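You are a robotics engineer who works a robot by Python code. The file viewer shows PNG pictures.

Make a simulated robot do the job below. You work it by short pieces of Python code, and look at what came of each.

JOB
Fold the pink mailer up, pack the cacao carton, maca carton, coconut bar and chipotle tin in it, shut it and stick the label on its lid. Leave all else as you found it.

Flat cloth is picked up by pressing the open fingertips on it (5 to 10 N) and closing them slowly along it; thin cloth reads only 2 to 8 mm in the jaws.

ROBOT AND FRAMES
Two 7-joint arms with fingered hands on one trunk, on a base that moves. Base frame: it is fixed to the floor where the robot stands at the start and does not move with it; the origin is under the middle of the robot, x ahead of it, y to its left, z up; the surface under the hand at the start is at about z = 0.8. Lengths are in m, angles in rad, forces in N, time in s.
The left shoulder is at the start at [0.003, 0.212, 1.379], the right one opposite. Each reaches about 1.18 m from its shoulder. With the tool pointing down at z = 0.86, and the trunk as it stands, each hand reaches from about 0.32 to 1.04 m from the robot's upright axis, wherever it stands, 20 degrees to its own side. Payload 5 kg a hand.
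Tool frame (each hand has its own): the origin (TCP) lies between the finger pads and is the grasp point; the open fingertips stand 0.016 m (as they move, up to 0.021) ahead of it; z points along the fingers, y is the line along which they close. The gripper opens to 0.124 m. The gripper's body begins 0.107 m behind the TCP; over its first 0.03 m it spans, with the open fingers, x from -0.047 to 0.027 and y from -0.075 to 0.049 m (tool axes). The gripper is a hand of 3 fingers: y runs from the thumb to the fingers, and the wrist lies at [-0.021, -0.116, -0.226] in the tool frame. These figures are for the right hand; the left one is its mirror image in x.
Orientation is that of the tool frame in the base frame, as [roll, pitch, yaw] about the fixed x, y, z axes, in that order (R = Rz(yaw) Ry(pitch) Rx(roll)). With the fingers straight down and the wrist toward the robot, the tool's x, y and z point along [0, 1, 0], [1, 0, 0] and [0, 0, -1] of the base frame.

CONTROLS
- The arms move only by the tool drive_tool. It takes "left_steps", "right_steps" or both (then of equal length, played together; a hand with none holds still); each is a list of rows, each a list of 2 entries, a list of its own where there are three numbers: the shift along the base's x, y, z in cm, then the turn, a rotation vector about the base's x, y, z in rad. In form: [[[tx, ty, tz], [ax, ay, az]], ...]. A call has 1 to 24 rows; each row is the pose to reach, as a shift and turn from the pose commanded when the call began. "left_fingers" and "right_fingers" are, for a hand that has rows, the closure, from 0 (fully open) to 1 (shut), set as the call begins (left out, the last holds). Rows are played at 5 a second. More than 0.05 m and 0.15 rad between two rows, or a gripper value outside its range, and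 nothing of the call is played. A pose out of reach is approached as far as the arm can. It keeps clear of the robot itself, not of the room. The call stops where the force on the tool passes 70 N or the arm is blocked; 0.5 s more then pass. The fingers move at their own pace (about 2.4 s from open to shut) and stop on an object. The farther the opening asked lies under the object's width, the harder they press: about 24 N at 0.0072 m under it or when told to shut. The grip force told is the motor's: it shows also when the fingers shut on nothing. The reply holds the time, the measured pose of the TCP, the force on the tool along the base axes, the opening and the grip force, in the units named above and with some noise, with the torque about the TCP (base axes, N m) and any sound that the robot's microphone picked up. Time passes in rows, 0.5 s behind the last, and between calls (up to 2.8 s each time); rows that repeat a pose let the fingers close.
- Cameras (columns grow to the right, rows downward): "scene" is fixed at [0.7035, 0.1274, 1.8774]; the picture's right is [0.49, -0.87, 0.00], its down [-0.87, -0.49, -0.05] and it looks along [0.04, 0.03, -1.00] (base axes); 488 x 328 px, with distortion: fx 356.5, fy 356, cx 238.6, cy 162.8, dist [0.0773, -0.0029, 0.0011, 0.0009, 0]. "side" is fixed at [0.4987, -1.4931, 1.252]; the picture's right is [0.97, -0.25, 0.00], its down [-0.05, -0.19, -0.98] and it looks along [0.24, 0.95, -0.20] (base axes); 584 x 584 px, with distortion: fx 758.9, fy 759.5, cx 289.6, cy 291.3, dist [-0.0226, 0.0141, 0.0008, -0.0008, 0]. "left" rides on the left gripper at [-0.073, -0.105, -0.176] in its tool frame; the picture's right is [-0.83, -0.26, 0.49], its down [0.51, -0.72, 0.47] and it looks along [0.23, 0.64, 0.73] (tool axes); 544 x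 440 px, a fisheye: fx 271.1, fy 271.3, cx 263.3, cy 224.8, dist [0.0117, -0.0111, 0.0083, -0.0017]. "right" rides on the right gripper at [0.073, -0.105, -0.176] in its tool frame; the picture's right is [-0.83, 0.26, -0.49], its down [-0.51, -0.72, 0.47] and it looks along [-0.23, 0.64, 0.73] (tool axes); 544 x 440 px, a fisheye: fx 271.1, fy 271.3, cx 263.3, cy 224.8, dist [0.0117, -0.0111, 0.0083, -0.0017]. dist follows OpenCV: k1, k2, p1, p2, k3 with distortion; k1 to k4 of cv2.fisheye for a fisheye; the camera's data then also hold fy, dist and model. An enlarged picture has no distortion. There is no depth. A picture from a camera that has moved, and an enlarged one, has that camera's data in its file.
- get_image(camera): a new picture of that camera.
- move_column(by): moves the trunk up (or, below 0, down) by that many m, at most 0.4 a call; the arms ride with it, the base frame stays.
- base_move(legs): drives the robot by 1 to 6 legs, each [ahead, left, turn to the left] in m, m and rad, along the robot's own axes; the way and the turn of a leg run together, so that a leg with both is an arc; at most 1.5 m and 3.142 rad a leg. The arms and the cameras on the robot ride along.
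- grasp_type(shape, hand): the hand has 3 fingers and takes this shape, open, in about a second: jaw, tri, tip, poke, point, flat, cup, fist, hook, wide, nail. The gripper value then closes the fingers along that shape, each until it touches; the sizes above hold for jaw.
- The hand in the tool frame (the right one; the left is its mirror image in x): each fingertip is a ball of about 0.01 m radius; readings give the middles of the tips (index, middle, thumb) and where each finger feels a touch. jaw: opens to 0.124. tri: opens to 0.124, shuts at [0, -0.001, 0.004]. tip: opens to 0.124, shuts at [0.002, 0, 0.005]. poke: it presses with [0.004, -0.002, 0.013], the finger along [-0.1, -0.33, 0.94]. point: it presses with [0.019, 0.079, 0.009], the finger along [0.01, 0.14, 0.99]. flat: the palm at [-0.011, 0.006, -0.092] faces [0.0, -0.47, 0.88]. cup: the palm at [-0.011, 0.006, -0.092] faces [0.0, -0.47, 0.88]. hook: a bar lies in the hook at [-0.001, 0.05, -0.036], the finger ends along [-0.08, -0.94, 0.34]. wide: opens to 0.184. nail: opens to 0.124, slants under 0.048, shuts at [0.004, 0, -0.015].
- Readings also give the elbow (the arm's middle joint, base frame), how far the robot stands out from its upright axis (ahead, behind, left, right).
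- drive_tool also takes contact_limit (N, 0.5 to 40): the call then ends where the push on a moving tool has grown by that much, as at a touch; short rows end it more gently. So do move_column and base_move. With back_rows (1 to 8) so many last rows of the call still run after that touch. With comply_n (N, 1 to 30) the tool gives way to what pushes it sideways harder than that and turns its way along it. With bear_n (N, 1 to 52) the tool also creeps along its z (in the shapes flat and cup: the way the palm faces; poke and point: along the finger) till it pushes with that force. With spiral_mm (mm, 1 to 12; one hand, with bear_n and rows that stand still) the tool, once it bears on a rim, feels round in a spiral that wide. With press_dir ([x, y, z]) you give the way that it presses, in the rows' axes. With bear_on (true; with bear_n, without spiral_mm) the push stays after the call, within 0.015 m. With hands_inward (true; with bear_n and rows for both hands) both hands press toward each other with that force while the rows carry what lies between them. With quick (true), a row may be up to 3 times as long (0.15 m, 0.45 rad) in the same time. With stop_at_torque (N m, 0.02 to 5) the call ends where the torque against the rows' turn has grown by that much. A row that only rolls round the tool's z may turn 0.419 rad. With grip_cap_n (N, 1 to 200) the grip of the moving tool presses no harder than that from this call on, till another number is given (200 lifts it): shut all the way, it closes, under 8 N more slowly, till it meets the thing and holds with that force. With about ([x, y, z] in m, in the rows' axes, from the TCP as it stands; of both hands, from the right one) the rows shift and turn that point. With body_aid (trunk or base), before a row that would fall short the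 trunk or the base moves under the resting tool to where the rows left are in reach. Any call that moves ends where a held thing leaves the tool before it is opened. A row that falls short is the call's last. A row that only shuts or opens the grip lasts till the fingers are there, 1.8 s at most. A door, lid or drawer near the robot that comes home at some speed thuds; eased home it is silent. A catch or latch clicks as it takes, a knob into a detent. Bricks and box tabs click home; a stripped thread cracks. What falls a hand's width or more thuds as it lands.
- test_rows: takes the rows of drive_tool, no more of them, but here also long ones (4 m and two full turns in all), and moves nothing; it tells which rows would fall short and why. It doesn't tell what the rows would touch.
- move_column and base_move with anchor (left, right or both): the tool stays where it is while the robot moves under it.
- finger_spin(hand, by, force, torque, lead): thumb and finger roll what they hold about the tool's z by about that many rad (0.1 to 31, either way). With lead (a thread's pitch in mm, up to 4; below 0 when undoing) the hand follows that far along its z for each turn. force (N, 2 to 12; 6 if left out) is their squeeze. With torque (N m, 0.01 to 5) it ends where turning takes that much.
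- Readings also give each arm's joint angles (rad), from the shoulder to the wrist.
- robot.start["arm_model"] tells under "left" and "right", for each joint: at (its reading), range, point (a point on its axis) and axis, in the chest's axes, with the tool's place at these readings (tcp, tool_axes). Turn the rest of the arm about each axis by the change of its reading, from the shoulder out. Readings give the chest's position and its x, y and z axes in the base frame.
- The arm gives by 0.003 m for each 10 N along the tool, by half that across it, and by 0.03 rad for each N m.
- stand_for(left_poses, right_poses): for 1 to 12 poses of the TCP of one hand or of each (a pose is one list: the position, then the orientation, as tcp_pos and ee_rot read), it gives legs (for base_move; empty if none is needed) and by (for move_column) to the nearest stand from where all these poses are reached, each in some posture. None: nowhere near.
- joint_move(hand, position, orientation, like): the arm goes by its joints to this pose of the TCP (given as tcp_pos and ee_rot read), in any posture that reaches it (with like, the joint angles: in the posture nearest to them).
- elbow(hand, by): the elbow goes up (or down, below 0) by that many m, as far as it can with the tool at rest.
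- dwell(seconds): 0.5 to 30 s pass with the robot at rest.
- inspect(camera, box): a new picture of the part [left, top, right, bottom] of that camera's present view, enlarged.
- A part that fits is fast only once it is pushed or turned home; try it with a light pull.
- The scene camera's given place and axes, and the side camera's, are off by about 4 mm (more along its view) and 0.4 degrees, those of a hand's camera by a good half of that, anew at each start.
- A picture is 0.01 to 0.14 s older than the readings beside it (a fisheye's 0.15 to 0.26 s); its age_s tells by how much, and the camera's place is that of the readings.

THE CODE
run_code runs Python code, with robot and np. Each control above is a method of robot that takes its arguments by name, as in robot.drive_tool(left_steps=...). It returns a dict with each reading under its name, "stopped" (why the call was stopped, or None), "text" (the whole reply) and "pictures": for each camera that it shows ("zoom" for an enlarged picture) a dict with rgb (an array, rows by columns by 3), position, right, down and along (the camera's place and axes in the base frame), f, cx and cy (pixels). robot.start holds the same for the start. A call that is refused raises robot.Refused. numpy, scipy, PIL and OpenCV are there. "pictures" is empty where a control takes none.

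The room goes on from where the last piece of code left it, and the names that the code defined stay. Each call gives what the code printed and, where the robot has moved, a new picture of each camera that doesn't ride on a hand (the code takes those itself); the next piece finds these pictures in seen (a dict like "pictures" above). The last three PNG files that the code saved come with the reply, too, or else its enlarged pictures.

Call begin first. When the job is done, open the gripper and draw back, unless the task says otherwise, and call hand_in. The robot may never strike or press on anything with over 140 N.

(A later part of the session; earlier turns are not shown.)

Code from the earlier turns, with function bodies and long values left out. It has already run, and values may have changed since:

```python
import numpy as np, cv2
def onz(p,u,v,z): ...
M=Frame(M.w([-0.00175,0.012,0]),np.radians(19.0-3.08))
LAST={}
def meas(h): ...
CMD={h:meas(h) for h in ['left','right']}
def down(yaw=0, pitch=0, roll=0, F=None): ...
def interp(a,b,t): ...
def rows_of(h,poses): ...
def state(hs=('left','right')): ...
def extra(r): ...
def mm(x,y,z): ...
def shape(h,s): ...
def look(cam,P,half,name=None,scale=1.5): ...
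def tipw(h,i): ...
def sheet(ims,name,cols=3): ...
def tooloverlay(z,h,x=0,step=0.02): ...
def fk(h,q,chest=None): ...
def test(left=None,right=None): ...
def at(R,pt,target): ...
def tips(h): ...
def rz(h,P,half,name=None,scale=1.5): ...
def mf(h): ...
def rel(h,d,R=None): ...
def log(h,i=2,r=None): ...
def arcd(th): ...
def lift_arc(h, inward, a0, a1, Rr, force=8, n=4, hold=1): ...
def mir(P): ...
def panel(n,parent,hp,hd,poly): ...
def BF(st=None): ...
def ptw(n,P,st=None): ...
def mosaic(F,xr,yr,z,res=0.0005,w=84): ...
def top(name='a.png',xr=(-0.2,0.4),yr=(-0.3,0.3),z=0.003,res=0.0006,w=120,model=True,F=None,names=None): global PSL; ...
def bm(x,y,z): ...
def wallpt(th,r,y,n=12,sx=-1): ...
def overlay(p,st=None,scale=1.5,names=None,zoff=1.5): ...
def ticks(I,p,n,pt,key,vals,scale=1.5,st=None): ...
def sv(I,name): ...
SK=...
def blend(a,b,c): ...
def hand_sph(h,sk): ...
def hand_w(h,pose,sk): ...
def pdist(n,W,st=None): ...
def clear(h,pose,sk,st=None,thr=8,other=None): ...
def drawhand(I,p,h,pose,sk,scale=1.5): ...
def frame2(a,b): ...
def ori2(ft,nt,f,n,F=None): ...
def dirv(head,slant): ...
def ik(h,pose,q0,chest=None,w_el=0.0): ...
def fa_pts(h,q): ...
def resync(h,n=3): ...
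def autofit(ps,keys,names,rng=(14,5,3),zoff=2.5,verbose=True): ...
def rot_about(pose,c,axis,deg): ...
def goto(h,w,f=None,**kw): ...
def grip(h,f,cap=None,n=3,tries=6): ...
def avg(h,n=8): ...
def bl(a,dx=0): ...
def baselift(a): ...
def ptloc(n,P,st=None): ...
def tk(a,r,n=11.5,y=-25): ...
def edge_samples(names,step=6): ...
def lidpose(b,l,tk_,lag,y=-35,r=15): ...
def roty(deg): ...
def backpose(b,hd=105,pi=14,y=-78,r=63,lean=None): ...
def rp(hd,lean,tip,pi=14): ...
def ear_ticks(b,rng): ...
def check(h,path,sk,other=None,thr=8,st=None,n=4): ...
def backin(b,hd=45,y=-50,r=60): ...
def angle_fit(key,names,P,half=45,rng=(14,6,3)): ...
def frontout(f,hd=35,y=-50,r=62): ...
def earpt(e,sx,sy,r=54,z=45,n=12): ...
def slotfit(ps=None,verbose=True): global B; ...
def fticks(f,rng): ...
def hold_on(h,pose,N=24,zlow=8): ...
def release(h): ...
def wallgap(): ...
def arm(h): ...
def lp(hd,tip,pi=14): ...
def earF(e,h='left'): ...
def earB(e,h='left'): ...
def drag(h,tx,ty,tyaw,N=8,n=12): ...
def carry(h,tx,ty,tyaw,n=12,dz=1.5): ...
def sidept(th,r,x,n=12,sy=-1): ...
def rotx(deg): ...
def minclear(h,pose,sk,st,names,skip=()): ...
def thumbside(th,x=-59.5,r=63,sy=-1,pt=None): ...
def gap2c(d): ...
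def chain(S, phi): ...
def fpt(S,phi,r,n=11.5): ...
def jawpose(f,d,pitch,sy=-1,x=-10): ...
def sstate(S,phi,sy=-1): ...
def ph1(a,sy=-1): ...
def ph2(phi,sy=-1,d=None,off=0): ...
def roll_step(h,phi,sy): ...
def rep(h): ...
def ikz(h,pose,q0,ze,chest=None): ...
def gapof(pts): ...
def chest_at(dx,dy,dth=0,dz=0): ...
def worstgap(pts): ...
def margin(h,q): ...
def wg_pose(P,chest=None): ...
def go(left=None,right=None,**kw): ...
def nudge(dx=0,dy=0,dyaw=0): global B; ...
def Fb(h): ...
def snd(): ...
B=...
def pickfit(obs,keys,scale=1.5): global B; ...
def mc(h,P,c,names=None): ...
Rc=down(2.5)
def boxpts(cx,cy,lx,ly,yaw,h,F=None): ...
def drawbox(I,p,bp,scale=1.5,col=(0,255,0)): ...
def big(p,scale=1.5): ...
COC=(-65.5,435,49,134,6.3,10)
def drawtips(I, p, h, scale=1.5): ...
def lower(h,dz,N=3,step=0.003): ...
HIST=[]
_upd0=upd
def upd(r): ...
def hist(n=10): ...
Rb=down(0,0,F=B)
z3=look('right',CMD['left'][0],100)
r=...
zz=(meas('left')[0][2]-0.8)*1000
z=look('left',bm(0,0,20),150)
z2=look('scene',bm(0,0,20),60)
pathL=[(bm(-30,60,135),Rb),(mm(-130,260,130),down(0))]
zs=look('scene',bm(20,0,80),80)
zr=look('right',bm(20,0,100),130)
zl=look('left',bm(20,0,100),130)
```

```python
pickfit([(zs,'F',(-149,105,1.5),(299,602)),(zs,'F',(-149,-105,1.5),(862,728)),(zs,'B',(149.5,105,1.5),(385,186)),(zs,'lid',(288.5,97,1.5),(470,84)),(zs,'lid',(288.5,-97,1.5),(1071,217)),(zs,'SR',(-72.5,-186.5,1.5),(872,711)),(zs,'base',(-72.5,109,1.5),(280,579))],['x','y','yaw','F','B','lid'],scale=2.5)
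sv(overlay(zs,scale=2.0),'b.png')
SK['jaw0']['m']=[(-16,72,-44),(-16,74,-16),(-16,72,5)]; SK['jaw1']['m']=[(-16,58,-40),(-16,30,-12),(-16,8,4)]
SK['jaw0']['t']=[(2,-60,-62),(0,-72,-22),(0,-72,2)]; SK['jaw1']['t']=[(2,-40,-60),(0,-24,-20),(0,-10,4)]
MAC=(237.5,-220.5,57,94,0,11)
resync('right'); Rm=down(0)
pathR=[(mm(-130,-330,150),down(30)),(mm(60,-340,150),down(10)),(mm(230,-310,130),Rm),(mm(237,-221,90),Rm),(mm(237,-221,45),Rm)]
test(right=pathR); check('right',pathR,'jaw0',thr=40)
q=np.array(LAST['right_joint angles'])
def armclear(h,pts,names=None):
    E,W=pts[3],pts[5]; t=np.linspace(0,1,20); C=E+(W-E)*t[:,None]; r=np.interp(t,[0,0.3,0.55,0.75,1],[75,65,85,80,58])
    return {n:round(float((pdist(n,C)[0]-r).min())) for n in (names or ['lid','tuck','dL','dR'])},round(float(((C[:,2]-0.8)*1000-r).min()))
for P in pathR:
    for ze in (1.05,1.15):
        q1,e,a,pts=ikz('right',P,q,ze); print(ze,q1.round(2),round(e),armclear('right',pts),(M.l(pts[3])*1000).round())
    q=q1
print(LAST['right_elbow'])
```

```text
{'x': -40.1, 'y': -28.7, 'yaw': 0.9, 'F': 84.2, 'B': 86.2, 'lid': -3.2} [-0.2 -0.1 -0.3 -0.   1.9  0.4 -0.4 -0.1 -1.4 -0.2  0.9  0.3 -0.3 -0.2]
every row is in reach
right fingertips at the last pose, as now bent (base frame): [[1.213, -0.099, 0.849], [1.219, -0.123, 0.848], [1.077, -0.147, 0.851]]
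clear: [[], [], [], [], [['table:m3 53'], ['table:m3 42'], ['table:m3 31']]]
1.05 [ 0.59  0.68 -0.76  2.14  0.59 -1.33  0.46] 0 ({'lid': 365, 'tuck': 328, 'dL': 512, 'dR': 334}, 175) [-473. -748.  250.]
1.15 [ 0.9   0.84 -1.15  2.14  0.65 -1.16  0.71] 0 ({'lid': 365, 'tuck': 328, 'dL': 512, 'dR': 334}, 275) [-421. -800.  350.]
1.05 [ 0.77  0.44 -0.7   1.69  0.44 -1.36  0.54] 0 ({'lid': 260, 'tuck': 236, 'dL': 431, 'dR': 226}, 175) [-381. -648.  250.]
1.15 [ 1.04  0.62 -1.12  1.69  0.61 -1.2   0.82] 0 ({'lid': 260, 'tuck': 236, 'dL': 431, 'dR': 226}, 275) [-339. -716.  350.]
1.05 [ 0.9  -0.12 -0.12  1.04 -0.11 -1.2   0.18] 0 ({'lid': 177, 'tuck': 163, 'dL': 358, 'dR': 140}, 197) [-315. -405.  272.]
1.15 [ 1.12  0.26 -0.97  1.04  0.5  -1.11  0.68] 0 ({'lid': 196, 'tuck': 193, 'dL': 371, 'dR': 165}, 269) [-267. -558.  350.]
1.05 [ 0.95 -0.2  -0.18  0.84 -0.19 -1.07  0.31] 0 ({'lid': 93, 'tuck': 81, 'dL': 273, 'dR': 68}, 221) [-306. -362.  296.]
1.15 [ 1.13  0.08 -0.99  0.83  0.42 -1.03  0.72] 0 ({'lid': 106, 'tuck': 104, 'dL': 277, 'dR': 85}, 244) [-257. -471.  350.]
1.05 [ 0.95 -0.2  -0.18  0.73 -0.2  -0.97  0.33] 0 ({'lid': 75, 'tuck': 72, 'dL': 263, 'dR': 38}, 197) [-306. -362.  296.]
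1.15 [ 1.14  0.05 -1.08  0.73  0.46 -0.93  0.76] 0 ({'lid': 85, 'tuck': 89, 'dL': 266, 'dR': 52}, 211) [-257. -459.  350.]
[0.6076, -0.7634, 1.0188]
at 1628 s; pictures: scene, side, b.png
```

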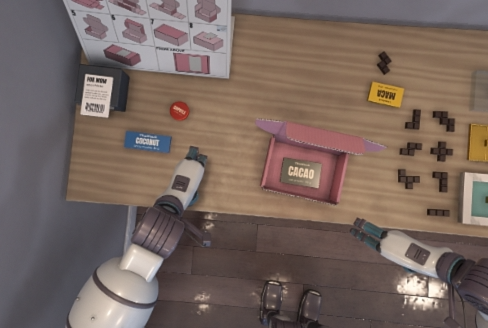

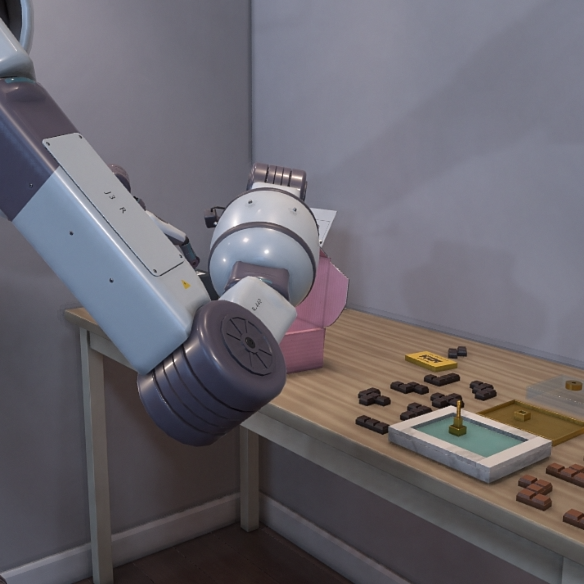

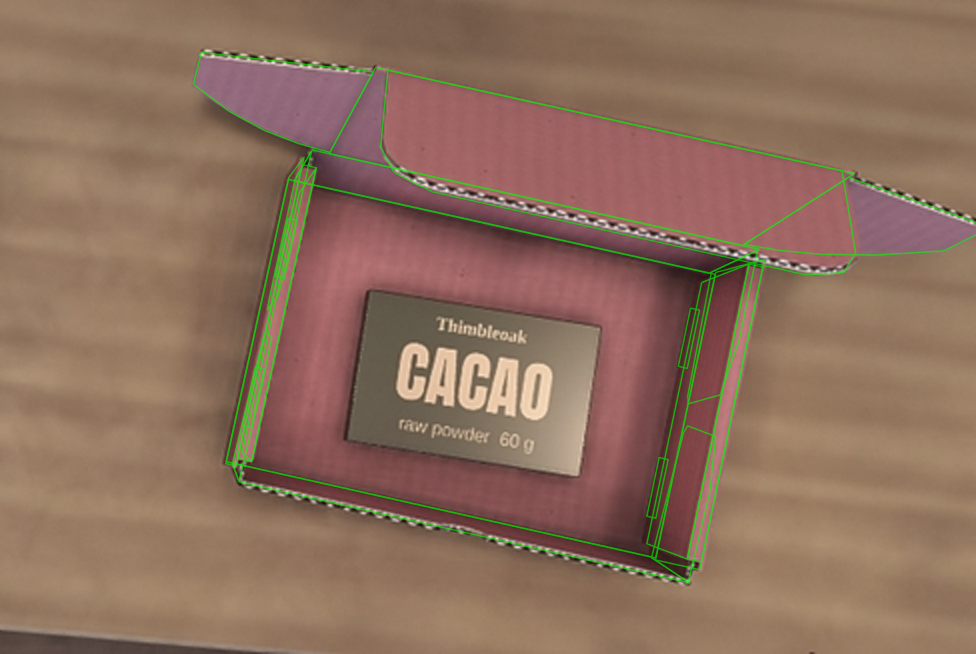

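```python
go(right=pathR[:3],rf=0.44,step=0.035)
upd(robot.elbow(hand='right',by=0.08)); print(LAST['right_elbow']); resync('right')
go(right=pathR[3]); grip('right',0.44); goto('right',pathR[4]); tips('right')
print(armclear('right',fk('right',LAST['right_joint angles'])[2]))
z=look('right',mm(237,-221,10),110); I=big(z,1.5); drawbox(I,z,boxpts(*MAC),1.5); drawtips(I,z,'right',1.5)
z2=look('side',mm(237,-221,30),50); I2=big(z2,1.4); drawbox(I2,z2,boxpts(*MAC),1.4); drawtips(I2,z2,'right',1.4)
z3=look('scene',mm(237,-221,30),30); I3=big(z3,1.5); drawbox(I3,z3,boxpts(*MAC),1.5); drawtips(I3,z3,'right',1.5)
sheet([I,I2,I3],'a.png',2)
```

```text
> stops so far: 2
right M [ 232.2 -310.5  140.1] err [ 2.2 -0.5 10.1] 0.006 F [-0.4  0.8  0. ] w 0.0698 g 0.0 q [ 1.    0.12 -0.58  1.04  0.24 -1.2   0.46]
[0.7697, -0.6043, 1.1848]
  > stops so far: 2
right M [ 235.  -220.7   87.9] err [-2.   0.3 -2.1] 0.003 F [ 0.3  0.3 -0.6] w 0.0698 g 0.0 q [ 1.21  0.11 -1.19  0.83  0.56 -0.99  0.81]
right grip 0.0698 0.1 [[0.0095, 0.0454, 0.0054], [-0.0151, 0.0454, 0.005], [-0.0002, -0.0464, 0.004]] None
right tips M [[283.8, -211.7, 38.7], [283.8, -236.3, 39.1], [192.0, -221.5, 40.3]]
({'lid': 87, 'tuck': 91, 'dL': 267, 'dR': 55}, 214)
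at 1641 s; pictures: scene, side, a.png
```

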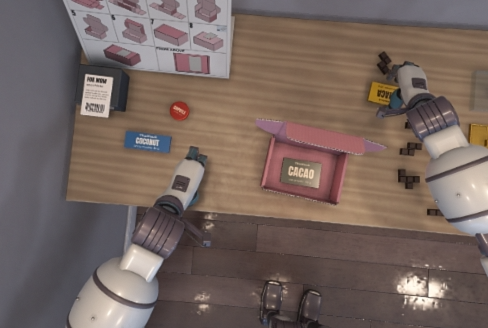

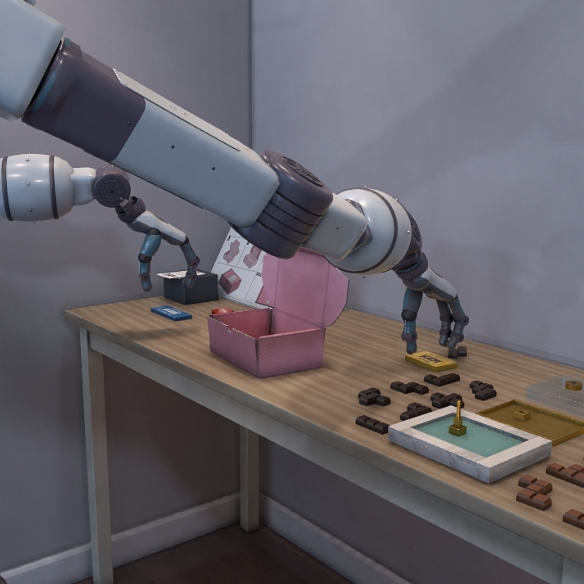

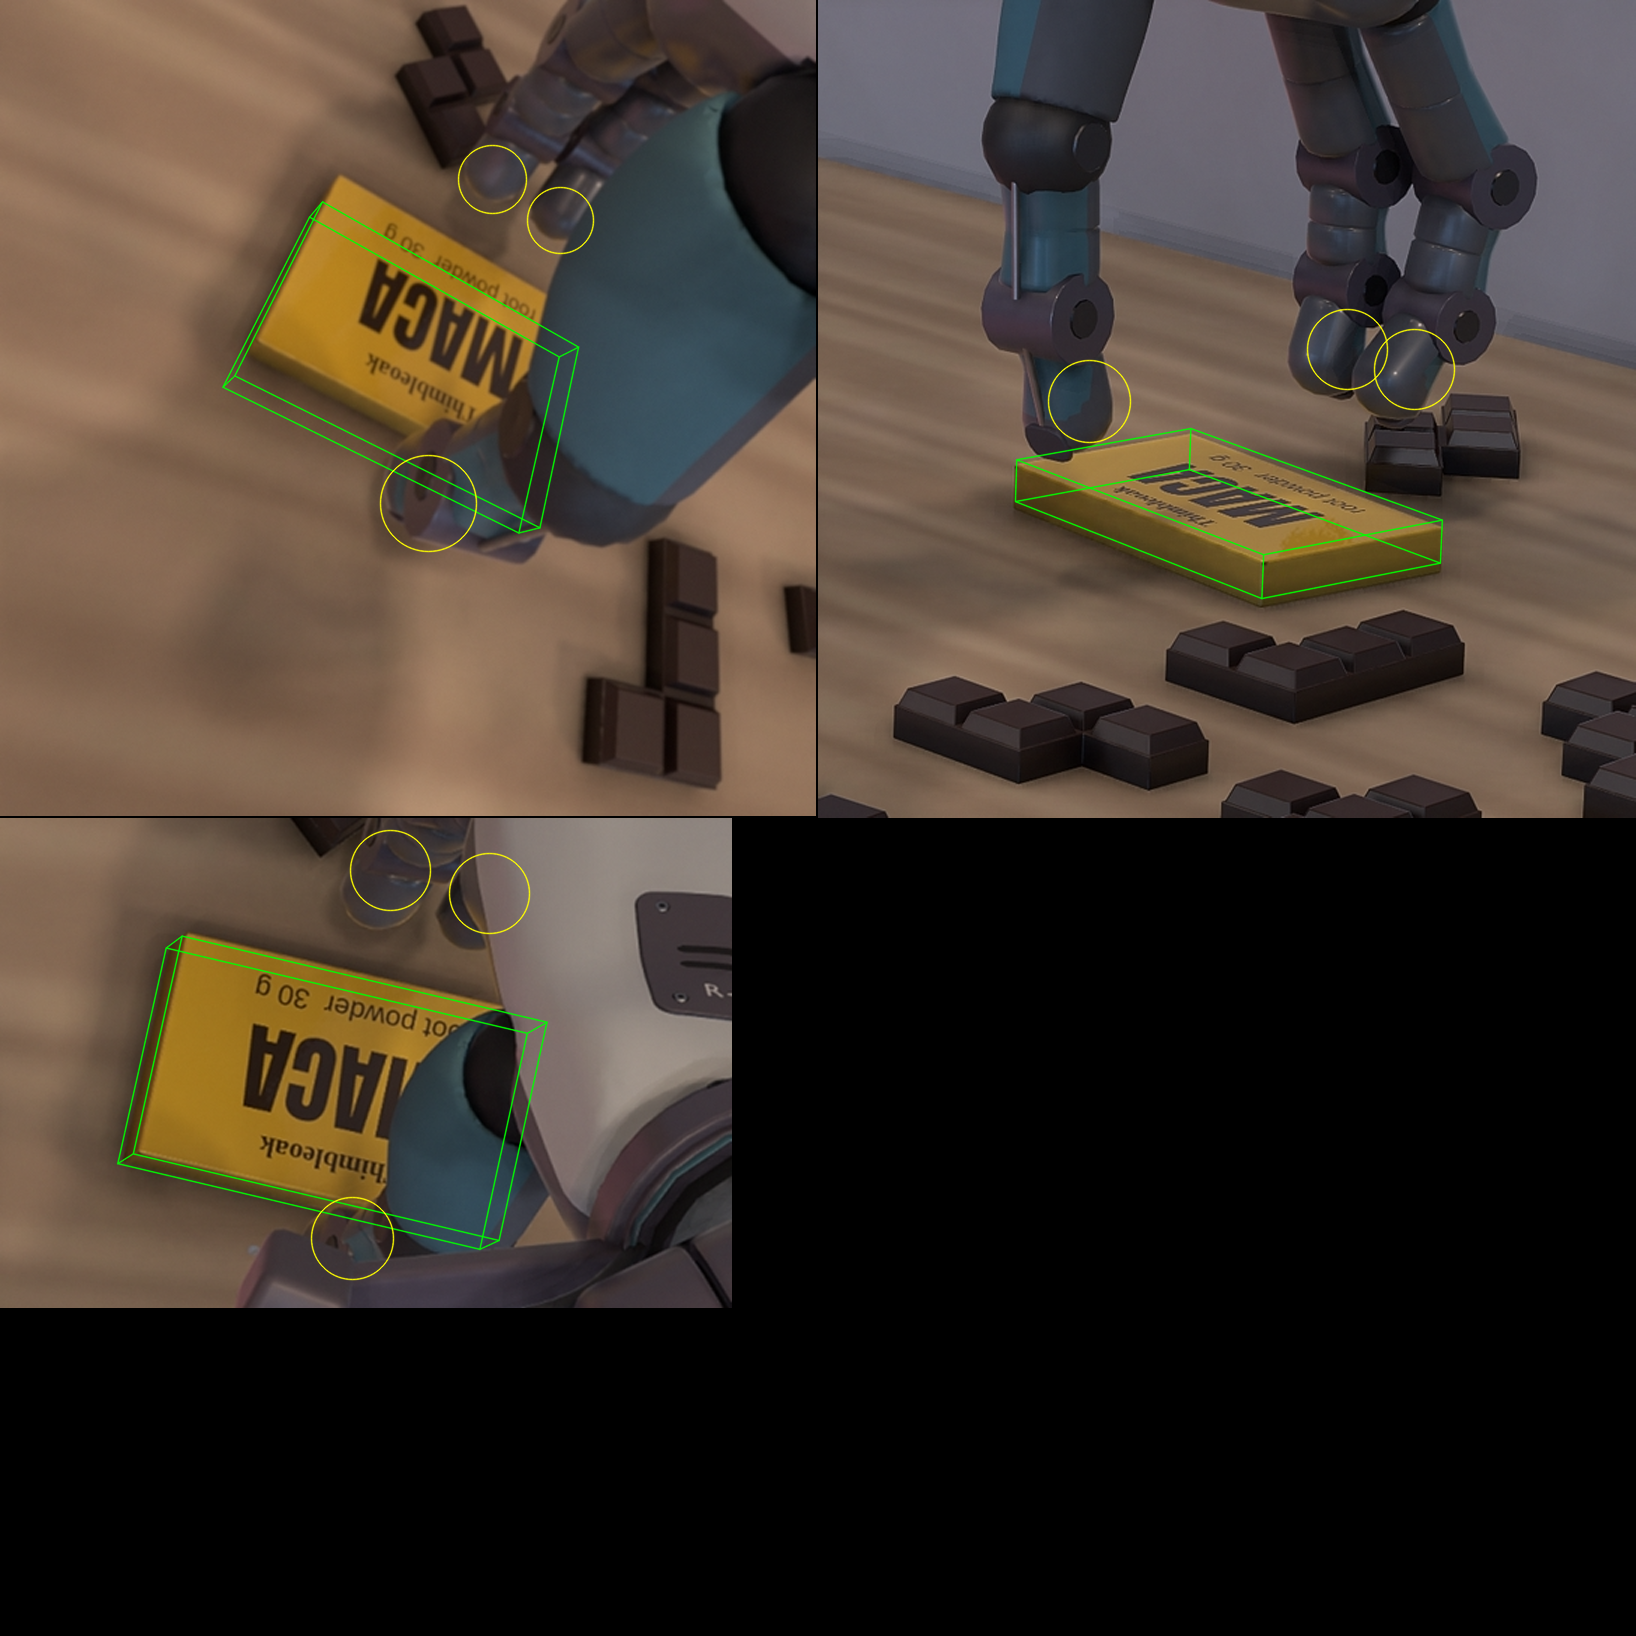

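```python
grip('right',0.465); resync('right')
goto('right',(mm(243.3,-226,34),Rm)); tips('right')
z2=look('side',mm(237,-221,25),40); I2=big(z2,1.4); drawbox(I2,z2,boxpts(*MAC),1.4); drawtips(I2,z2,'right',1.4)
lower('right',26); tips('right')
z3=look('side',mm(237,-221,25),40); I3=big(z3,1.4); drawtips(I3,z3,'right',1.4)
z=look('right',mm(237,-221,10),110)
sheet([I2,I3,big(z,1.4)],'a.png',2)
```

```text
right grip 0.0658 0.1 [[0.0098, 0.0425, 0.0058], [-0.0142, 0.0419, 0.0053], [-0.0002, -0.0436, 0.0043]] None
right tips M [[285.4, -216.2, 29.5], [284.8, -240.2, 30.0], [199.3, -226.4, 30.6]]
touch tips z [np.float64(9.9), np.float64(11.1), np.float64(11.2)] F [-0.8  0.1  0. ] [None, None, [0.0047, -0.0499, 0.0157]]
right tips M [[285.4, -216.1, 9.9], [285.6, -241.1, 11.1], [199.3, -226.3, 11.2]]
at 1649 s; pictures: scene, side, a.png
```

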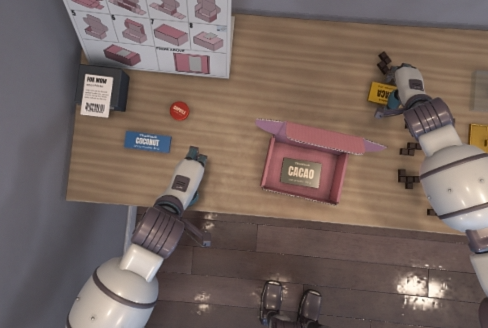

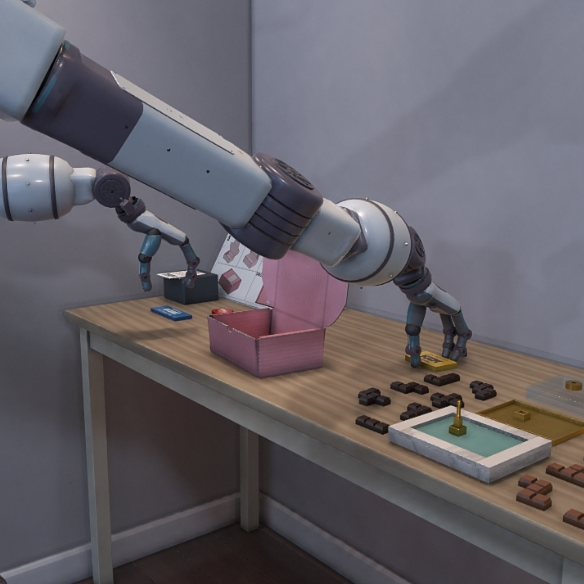

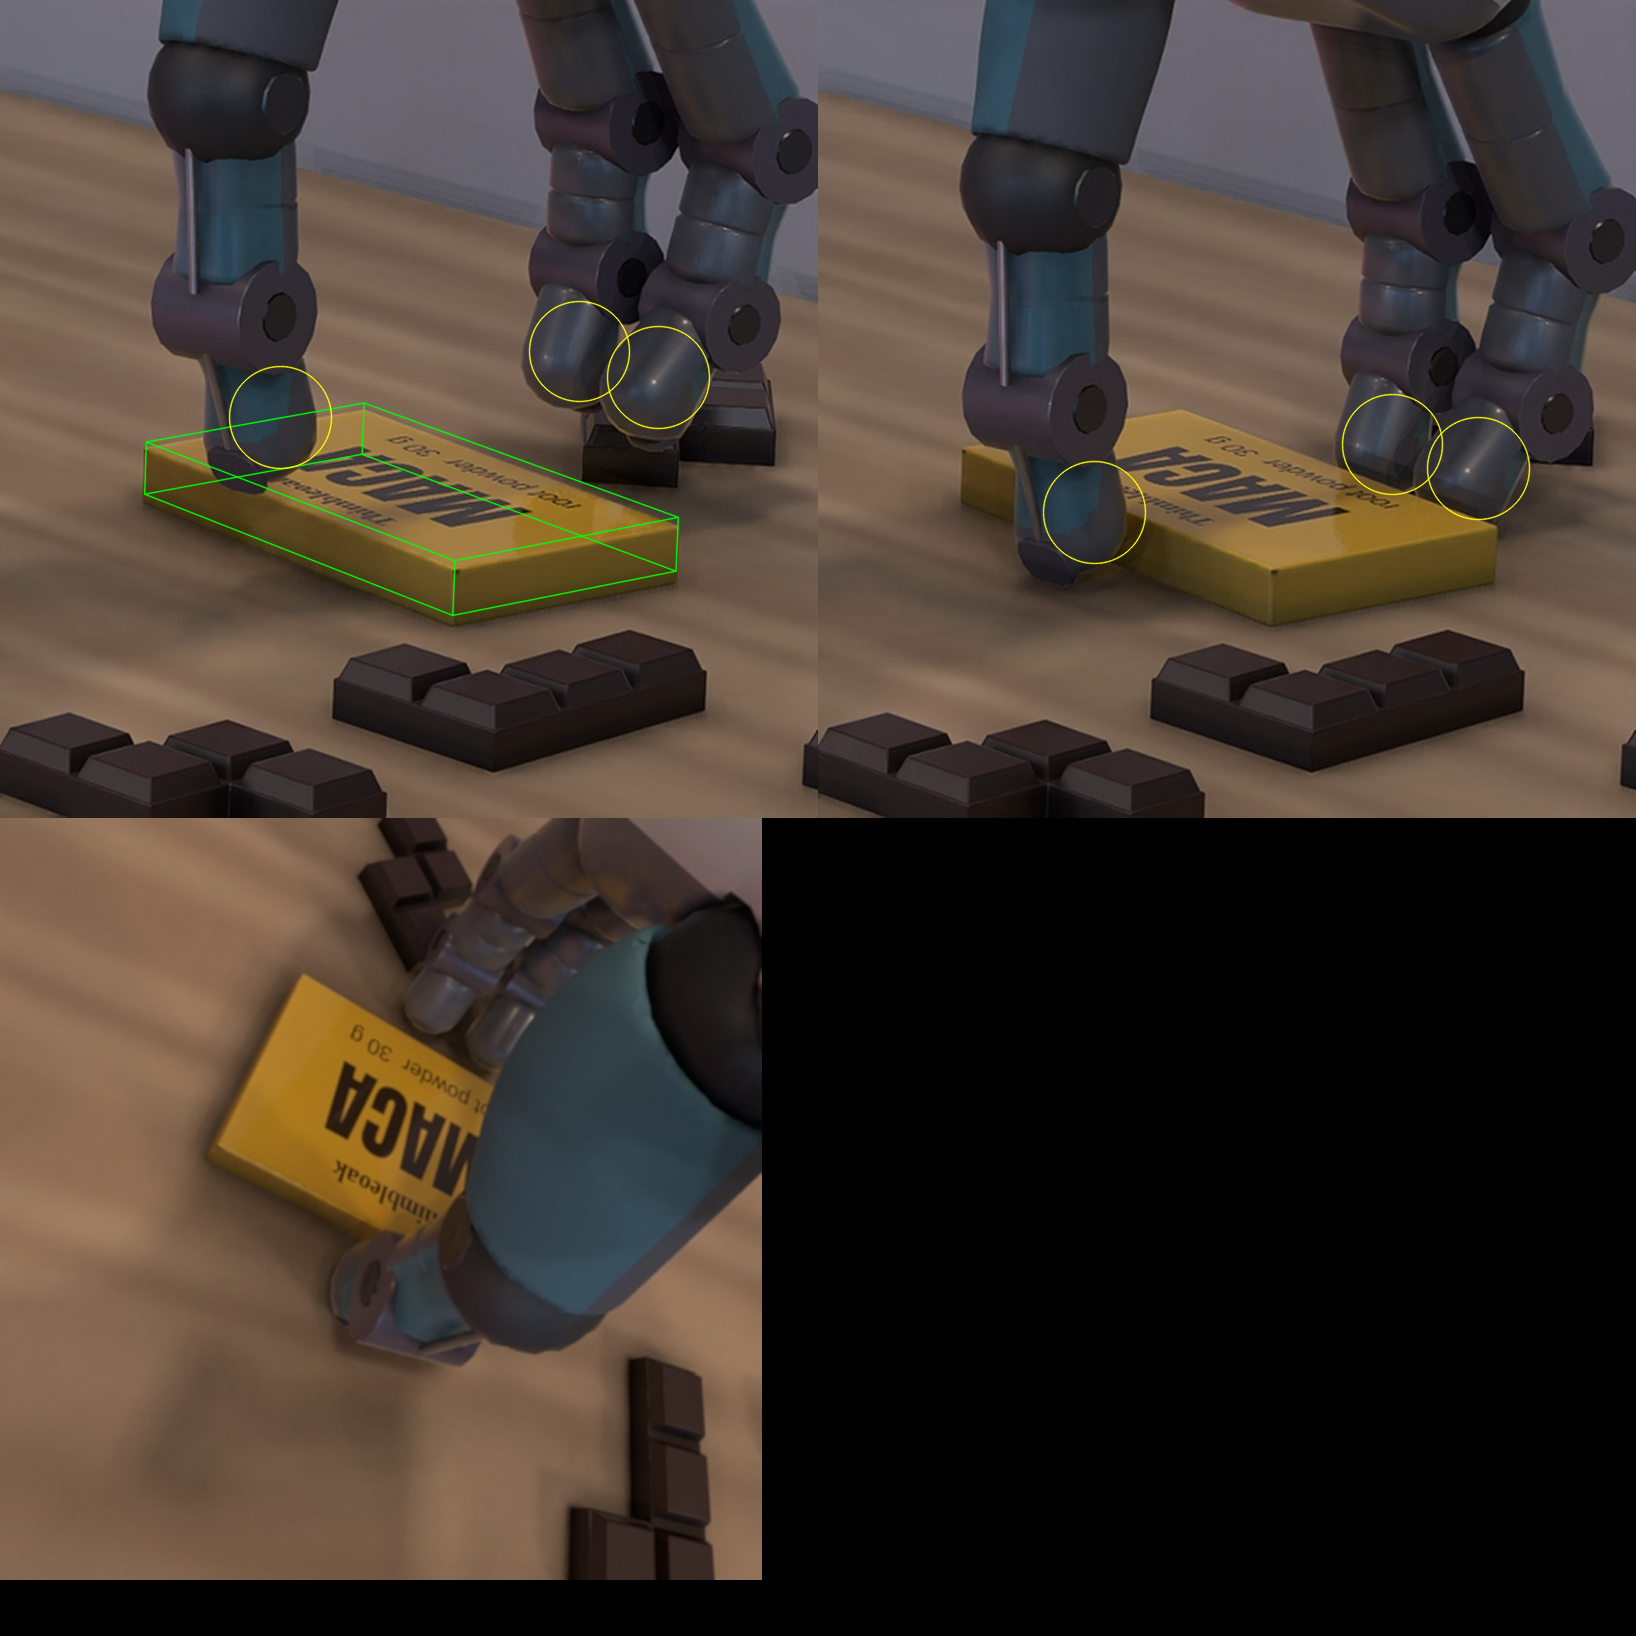

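```python
grip('right',0.75,cap=12)
resync('right'); print('z',CMD['right'][0][2]-0.8)
go(right=rel('right',[0,0,25]),step=0.006,hold=2,verbose=False); rep('right'); print(LAST.get('right_touch'))
z3=look('side',CMD['right'][0],40); z=look('right',CMD['right'][0],110); sheet([big(z3,1.3),big(z,1.4)],'a.png',2); hist(8)
```

```text
right grip 0.0532 12.1 [[0.0089, 0.0347, 0.005], [-0.0165, 0.0365, 0.0041], [0.0005, -0.0386, 0.0026]] [[0.0099, 0.0283, 0.0051], [-0.016, 0.0279, 0.0035], [-0.0002, -0.0292, 0.0049]]
z 0.03479999999999994
0.0532 11.9 F [ 0.1 -0.3  0. ] T [0.03 0.   0.  ] [[321.3, -194.1, 55.8], [247.9, -201.6, 57.2]]
[[0.0094, 0.0276, 0.0046], [-0.0145, 0.0281, 0.0042], [-0.0013, -0.0295, 0.0038]]
1646.7 [ 253.  -416.4 1384.4] bow 6.08 L [-134.1  261.4  121.3] R [ 242.9 -226.1   35.1]
1648.9 [ 252.9 -416.3 1384.4] bow 6.1 L [-134.2  261.5  121.1] R [ 242.9 -226.    15.6]
1651.4 [ 252.8 -416.4 1384.4] bow 6.07 L [-134.2  261.5  121.3] R [ 249.3 -225.3   35.1]
1652.3 [ 253.  -416.3 1384.4] bow 6.1 L [-134.1  261.4  121.2] R [ 249.3 -225.3   34.9]
1652.8 [ 253.  -416.3 1384.4] bow 6.1 L [-134.1  261.4  121.2] R [ 249.4 -225.2   34.8]
1653.3 [ 253.  -416.3 1384.4] bow 6.09 L [-134.2  261.5  121.2] R [ 249.4 -225.2   34.8]
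1653.8 [ 253.  -416.3 1384.4] bow 6.09 L [-134.2  261.5  121.2] R [ 249.4 -225.2   34.8]
1655.4 [ 253.  -416.3 1384.4] bow 6.1 L [-134.2  261.5  121. ] R [ 249.4 -226.8   60.3]
at 1655 s; pictures: scene, side, a.png
```

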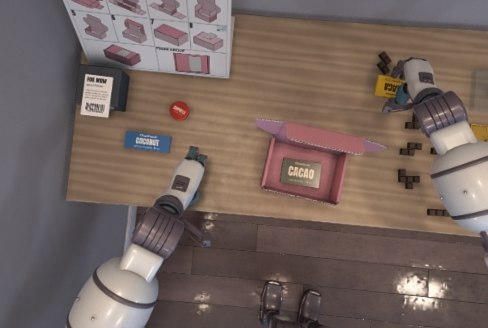

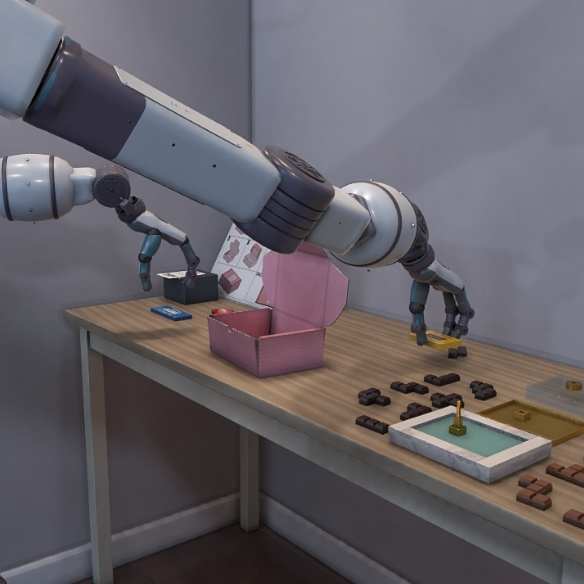

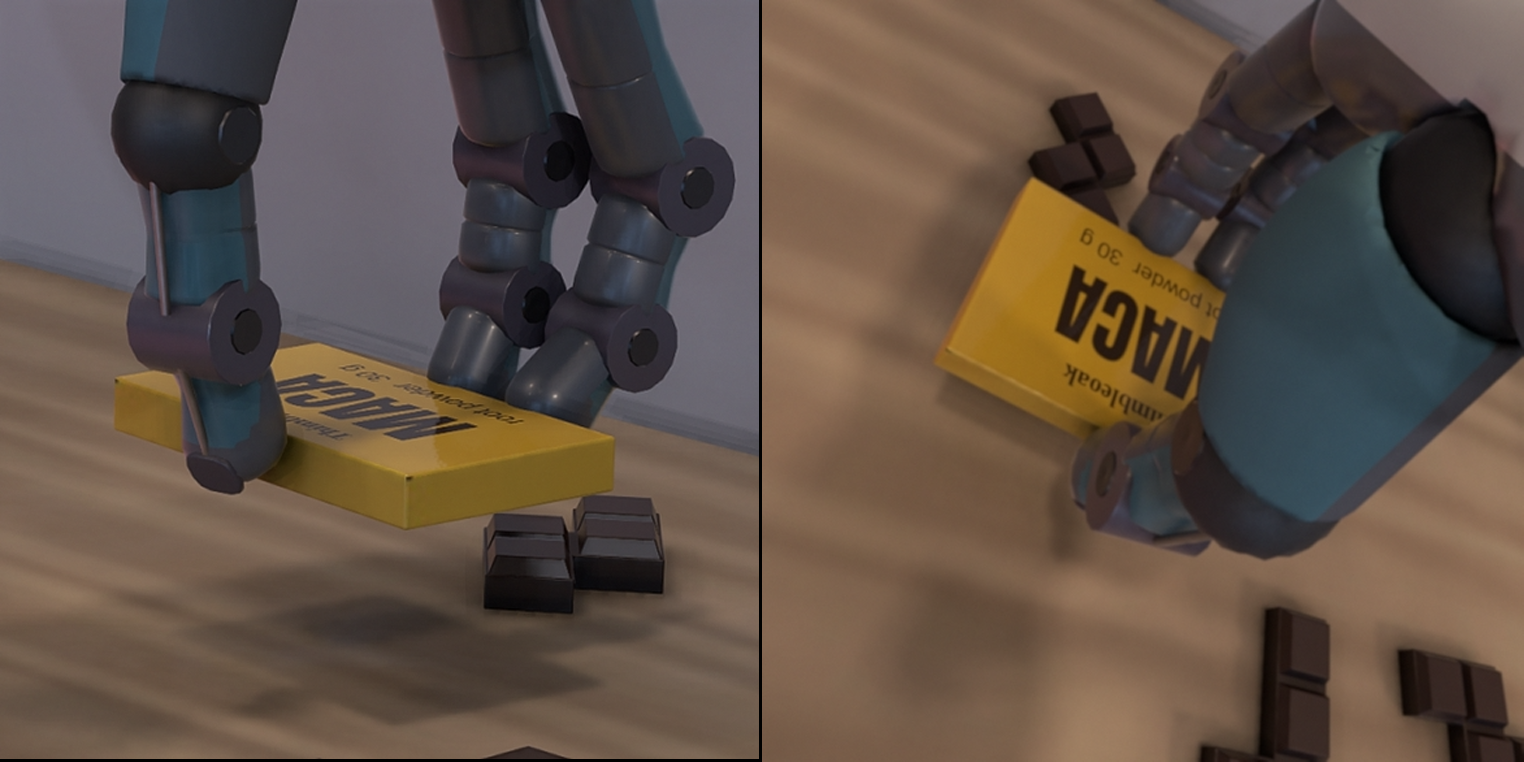

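```python
C=np.array([B.l(onz(zs,(u+0.5)/2-0.5,(v+0.5)/2-0.5,0.8195))*1000 for u,v in ((368,289),(600,326),(581,477),(346,439))]); print(C.round(1),C.mean(0))
resync('right'); Rb=down(1.5,0,F=B)
pathR=[(mm(245,-230,135),Rm),(mm(225,-320,150),Rm),(mm(60,-340,150),Rm),(mm(-65,-310,140),Rm),(bm(-15,-150,130),Rb),(bm(-8,-3,125),Rb)]
check('right',pathR,blend('jaw0','jaw1',0.56),other=('left',CMD['left'],'jaw0'),thr=15)
go(right=pathR,step=0.03); goto('right',(bm(-4,-3,104),Rb))
z2=look('scene',CMD['right'][0],60); z3=look('side',CMD['right'][0],70); z=look('left',CMD['right'][0],90)
sheet([drawtips(overlay(z2,scale=1.5),z2,'right',1.5),drawtips(overlay(z3,scale=1.2),z3,'right',1.2),drawtips(overlay(z,scale=1.3),z,'right',1.3)],'a.png',2)
```

```text
[[ 25.1  59.6  19.5]
 [ 32.1 -54.1  19.5]
 [-41.5 -60.2  19.5]
 [-48.4  54.6  19.5]] [-8.1686 -0.012  19.5   ]
clear: [[], [], [], [], [], []]
  > right_touch: [[0.0075, 0.0286, 0.0045], [-0.0156, 0.0276, 0.0045], [-0.0003, -0.0302, 0.0037]]
  > stops so far: 2
  > right_touch: [[0.0079, 0.0276, 0.0054], [-0.0163, 0.0281, 0.0041], [0.0007, -0.0307, 0.0033]]
  > stops so far: 2
right M [-49.6 -31.1 121.4] err [-1.5  0.8 -3.6] 0.009 F [ 0.3  0.  -1.5] w 0.0528 g 11.8 q [ 1.01  0.1  -1.29  1.59  0.28 -1.55  1.24]
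at 1666 s; pictures: scene, side, a.png
```

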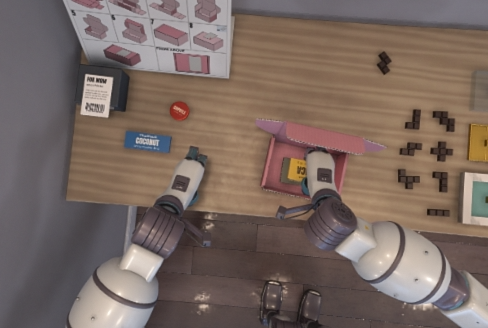

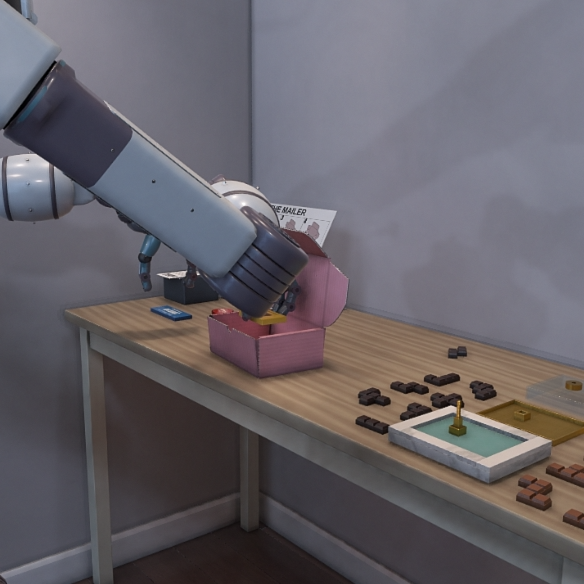

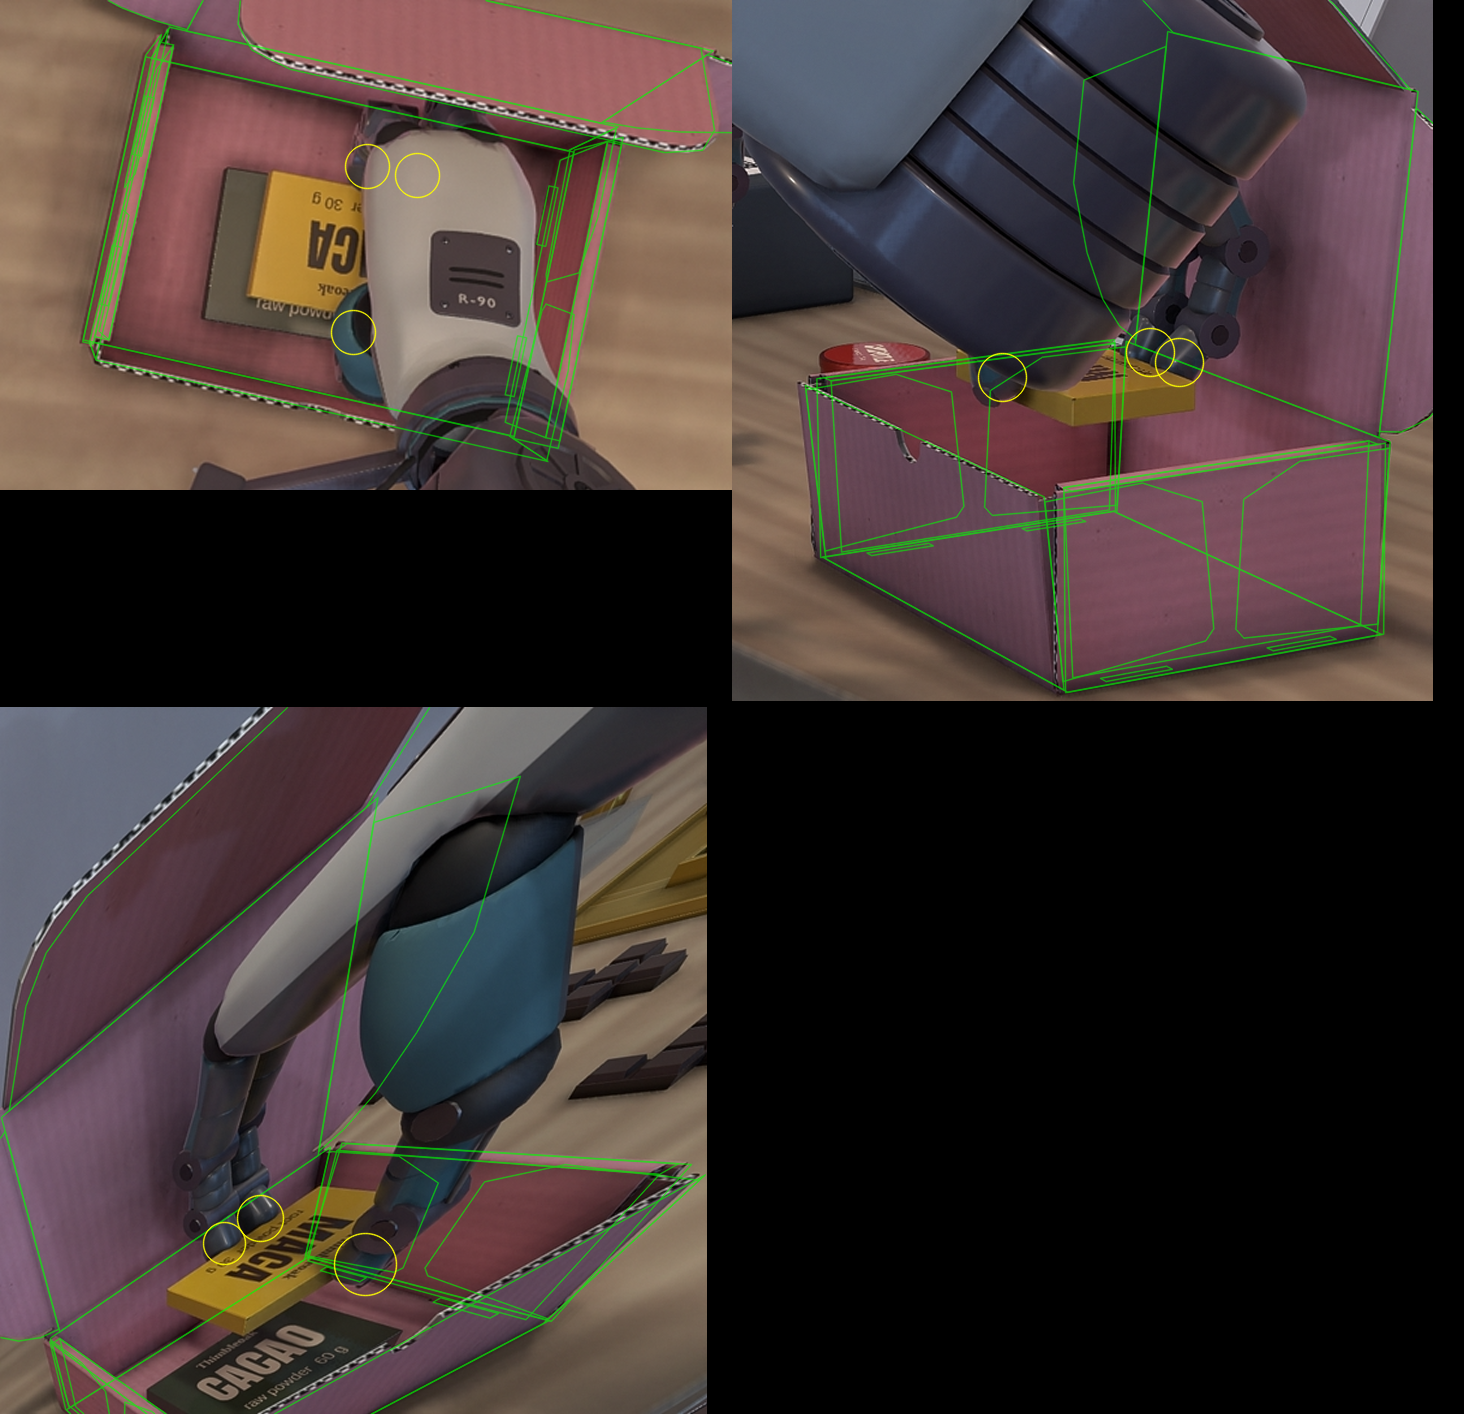

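```python
goto('right',(bm(-5.5,-3,90),Rb))
r=lower('right',40,N=3,step=0.005); print((B.l(meas('right')[0])*1000).round(1))
if not r['stopped']:
    resync('right'); r=lower('right',24,N=2.5,step=0.002); print((B.l(meas('right')[0])*1000).round(1))
zz=(meas('right')[0][2]-0.8)*1000
if zz<41:
    grip('right',0.505); resync('right'); print((B.l(CMD['right'][0])*1000).round(1))
    go(right=(bm(-7,-3,120),Rb),step=0.012,verbose=False); rep('right')
    pathR=[(bm(-20,-120,135),Rb),(mm(-130,-290,150),down(20))]; go(right=pathR)
z2=look('scene',bm(0,0,20),60); z=look('left',bm(0,0,20),90); sheet([overlay(z2,scale=1.5),overlay(z,scale=1.3)],'a.png',2)
```

```text
no touch tips z [np.float64(45.3), np.float64(45.6), np.float64(45.6)] F [ 0.5  0.2 -0.2] [[0.0077, 0.0281, 0.0046], [-0.0142, 0.0278, 0.0054], [-0.0006, -0.03, 0.0048]]
[-4.6 -2.5 50.3]
touch tips z [np.float64(28.0), np.float64(28.3), np.float64(28.3)] F [-0.4  0.2  0.9] [[0.0087, 0.0276, 0.0054], [-0.0149, 0.0271, 0.0047], [-0.0002, -0.0296, 0.0044]]
[-3.1 -1.8 33. ]
right grip 0.0615 0.0 [[0.0087, 0.0398, 0.0047], [-0.0153, 0.0406, 0.0057], [-0.0008, -0.0417, 0.003]] None
[-2.9 -1.9 32.8]
0.0615 0.1 F [-0.3  0.6 -0.4] T [-0.04 -0.02 -0.01] [[35.4, 5.7, 125.3], [-45.8, -6.1, 125.8]]
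  > stops so far: 2
right M [-127.9 -290.8  159.2] err [ 2.1 -0.8  9.2] 0.013 F [-0.4  0.9 -0.3] w 0.0615 g 0.1 q [ 0.95  0.74 -1.21  2.15  0.51 -1.32  0.96]
at 1683 s; pictures: scene, side, a.png
```

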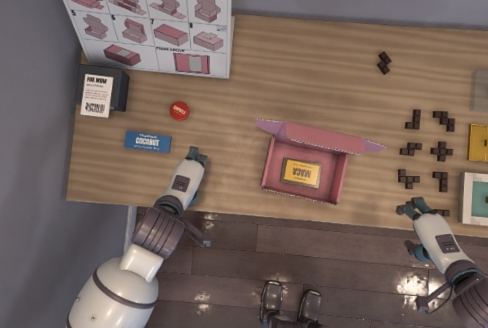

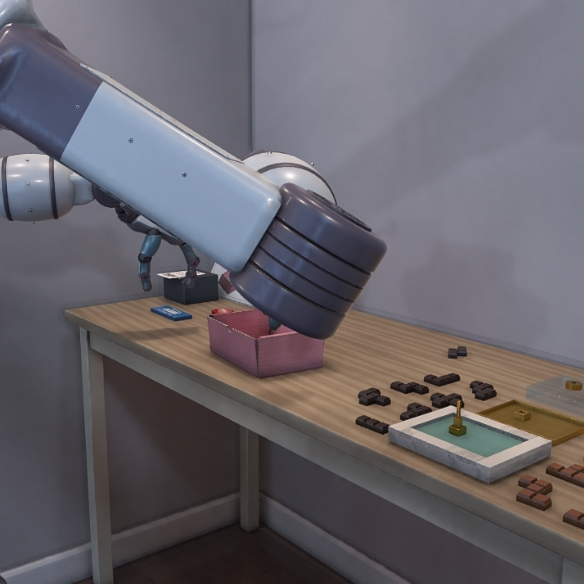

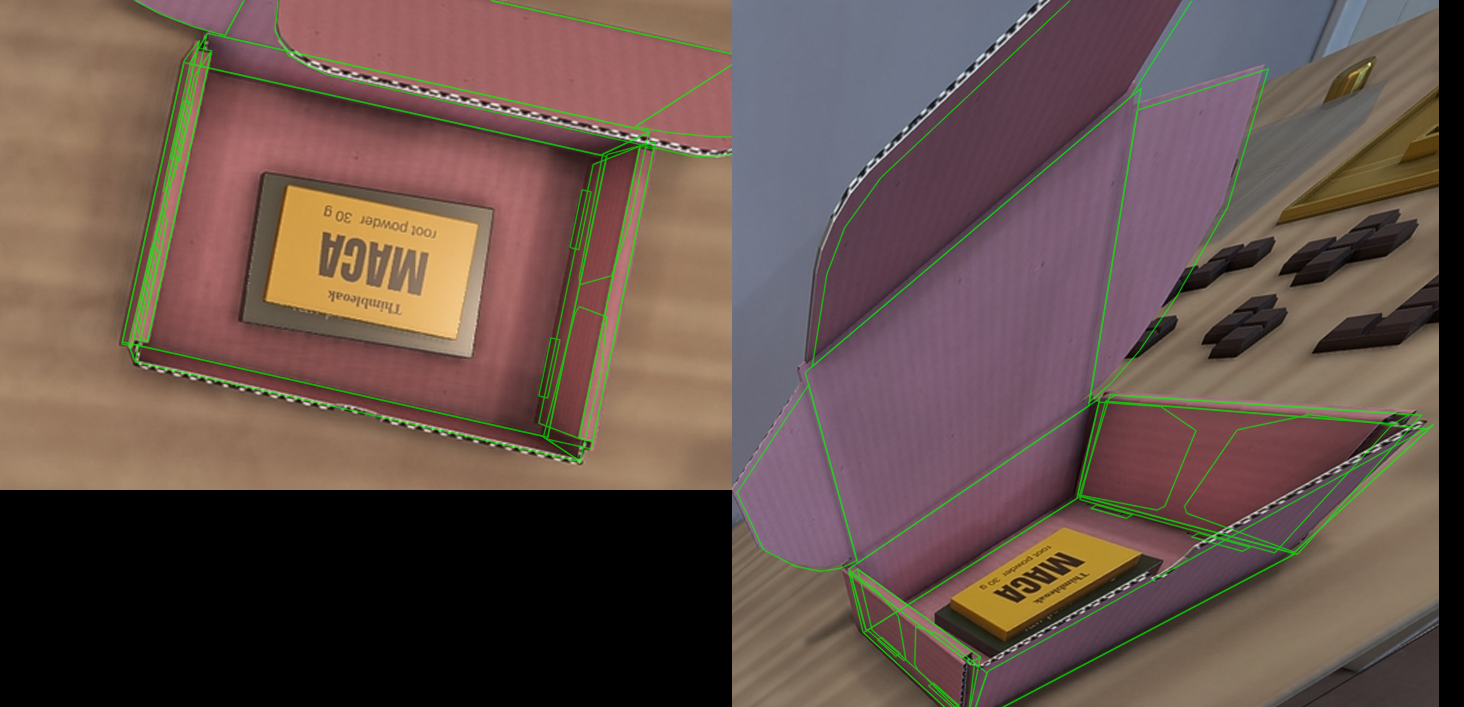

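```python
z2=look('scene',mm(-65,435,10),35); I2=drawbox(big(z2,1.5),z2,boxpts(*COC),1.5)
resync('left'); Rk=down(6.3)
pathL=[(mm(-63,438,95),Rk),(mm(-63,438,42),Rk)]
print([np.round(wg_pose(P),2).tolist() for P in pathL])
go(left=pathL[:1],lf=0.52); grip('left',0.52); goto('left',pathL[1]); tips('left'); print(wallgap())
z=look('left',mm(-65,420,10),110); I=big(z,1.5); drawbox(I,z,boxpts(-63,438.5,49,134,6.3,10),1.5); drawtips(I,z,'left',1.5)
sheet([I,I2],'a.png',2)
```

```text
[[106.36, 0.75], [116.81, 0.77]]
  > stops so far: 2
left M [-58.3 437.2 104.8] err [ 4.7 -0.8  9.8] 0.012 F [0.2 0.2 0.8] w 0.0593 g 0.0 q [ 0.24  1.07 -0.09  1.42  1.06 -0.9   0.02]
left grip 0.0593 0.2 [[-0.0081, 0.0381, 0.0049], [0.0153, 0.039, 0.0058], [0.0006, -0.0399, 0.0039]] None
left tips M [[-25.8, 433.2, 38.1], [-27.4, 456.6, 37.1], [-104.3, 433.7, 38.9]]
145.8086446461157
at 1691 s; pictures: scene, side, a.png
```

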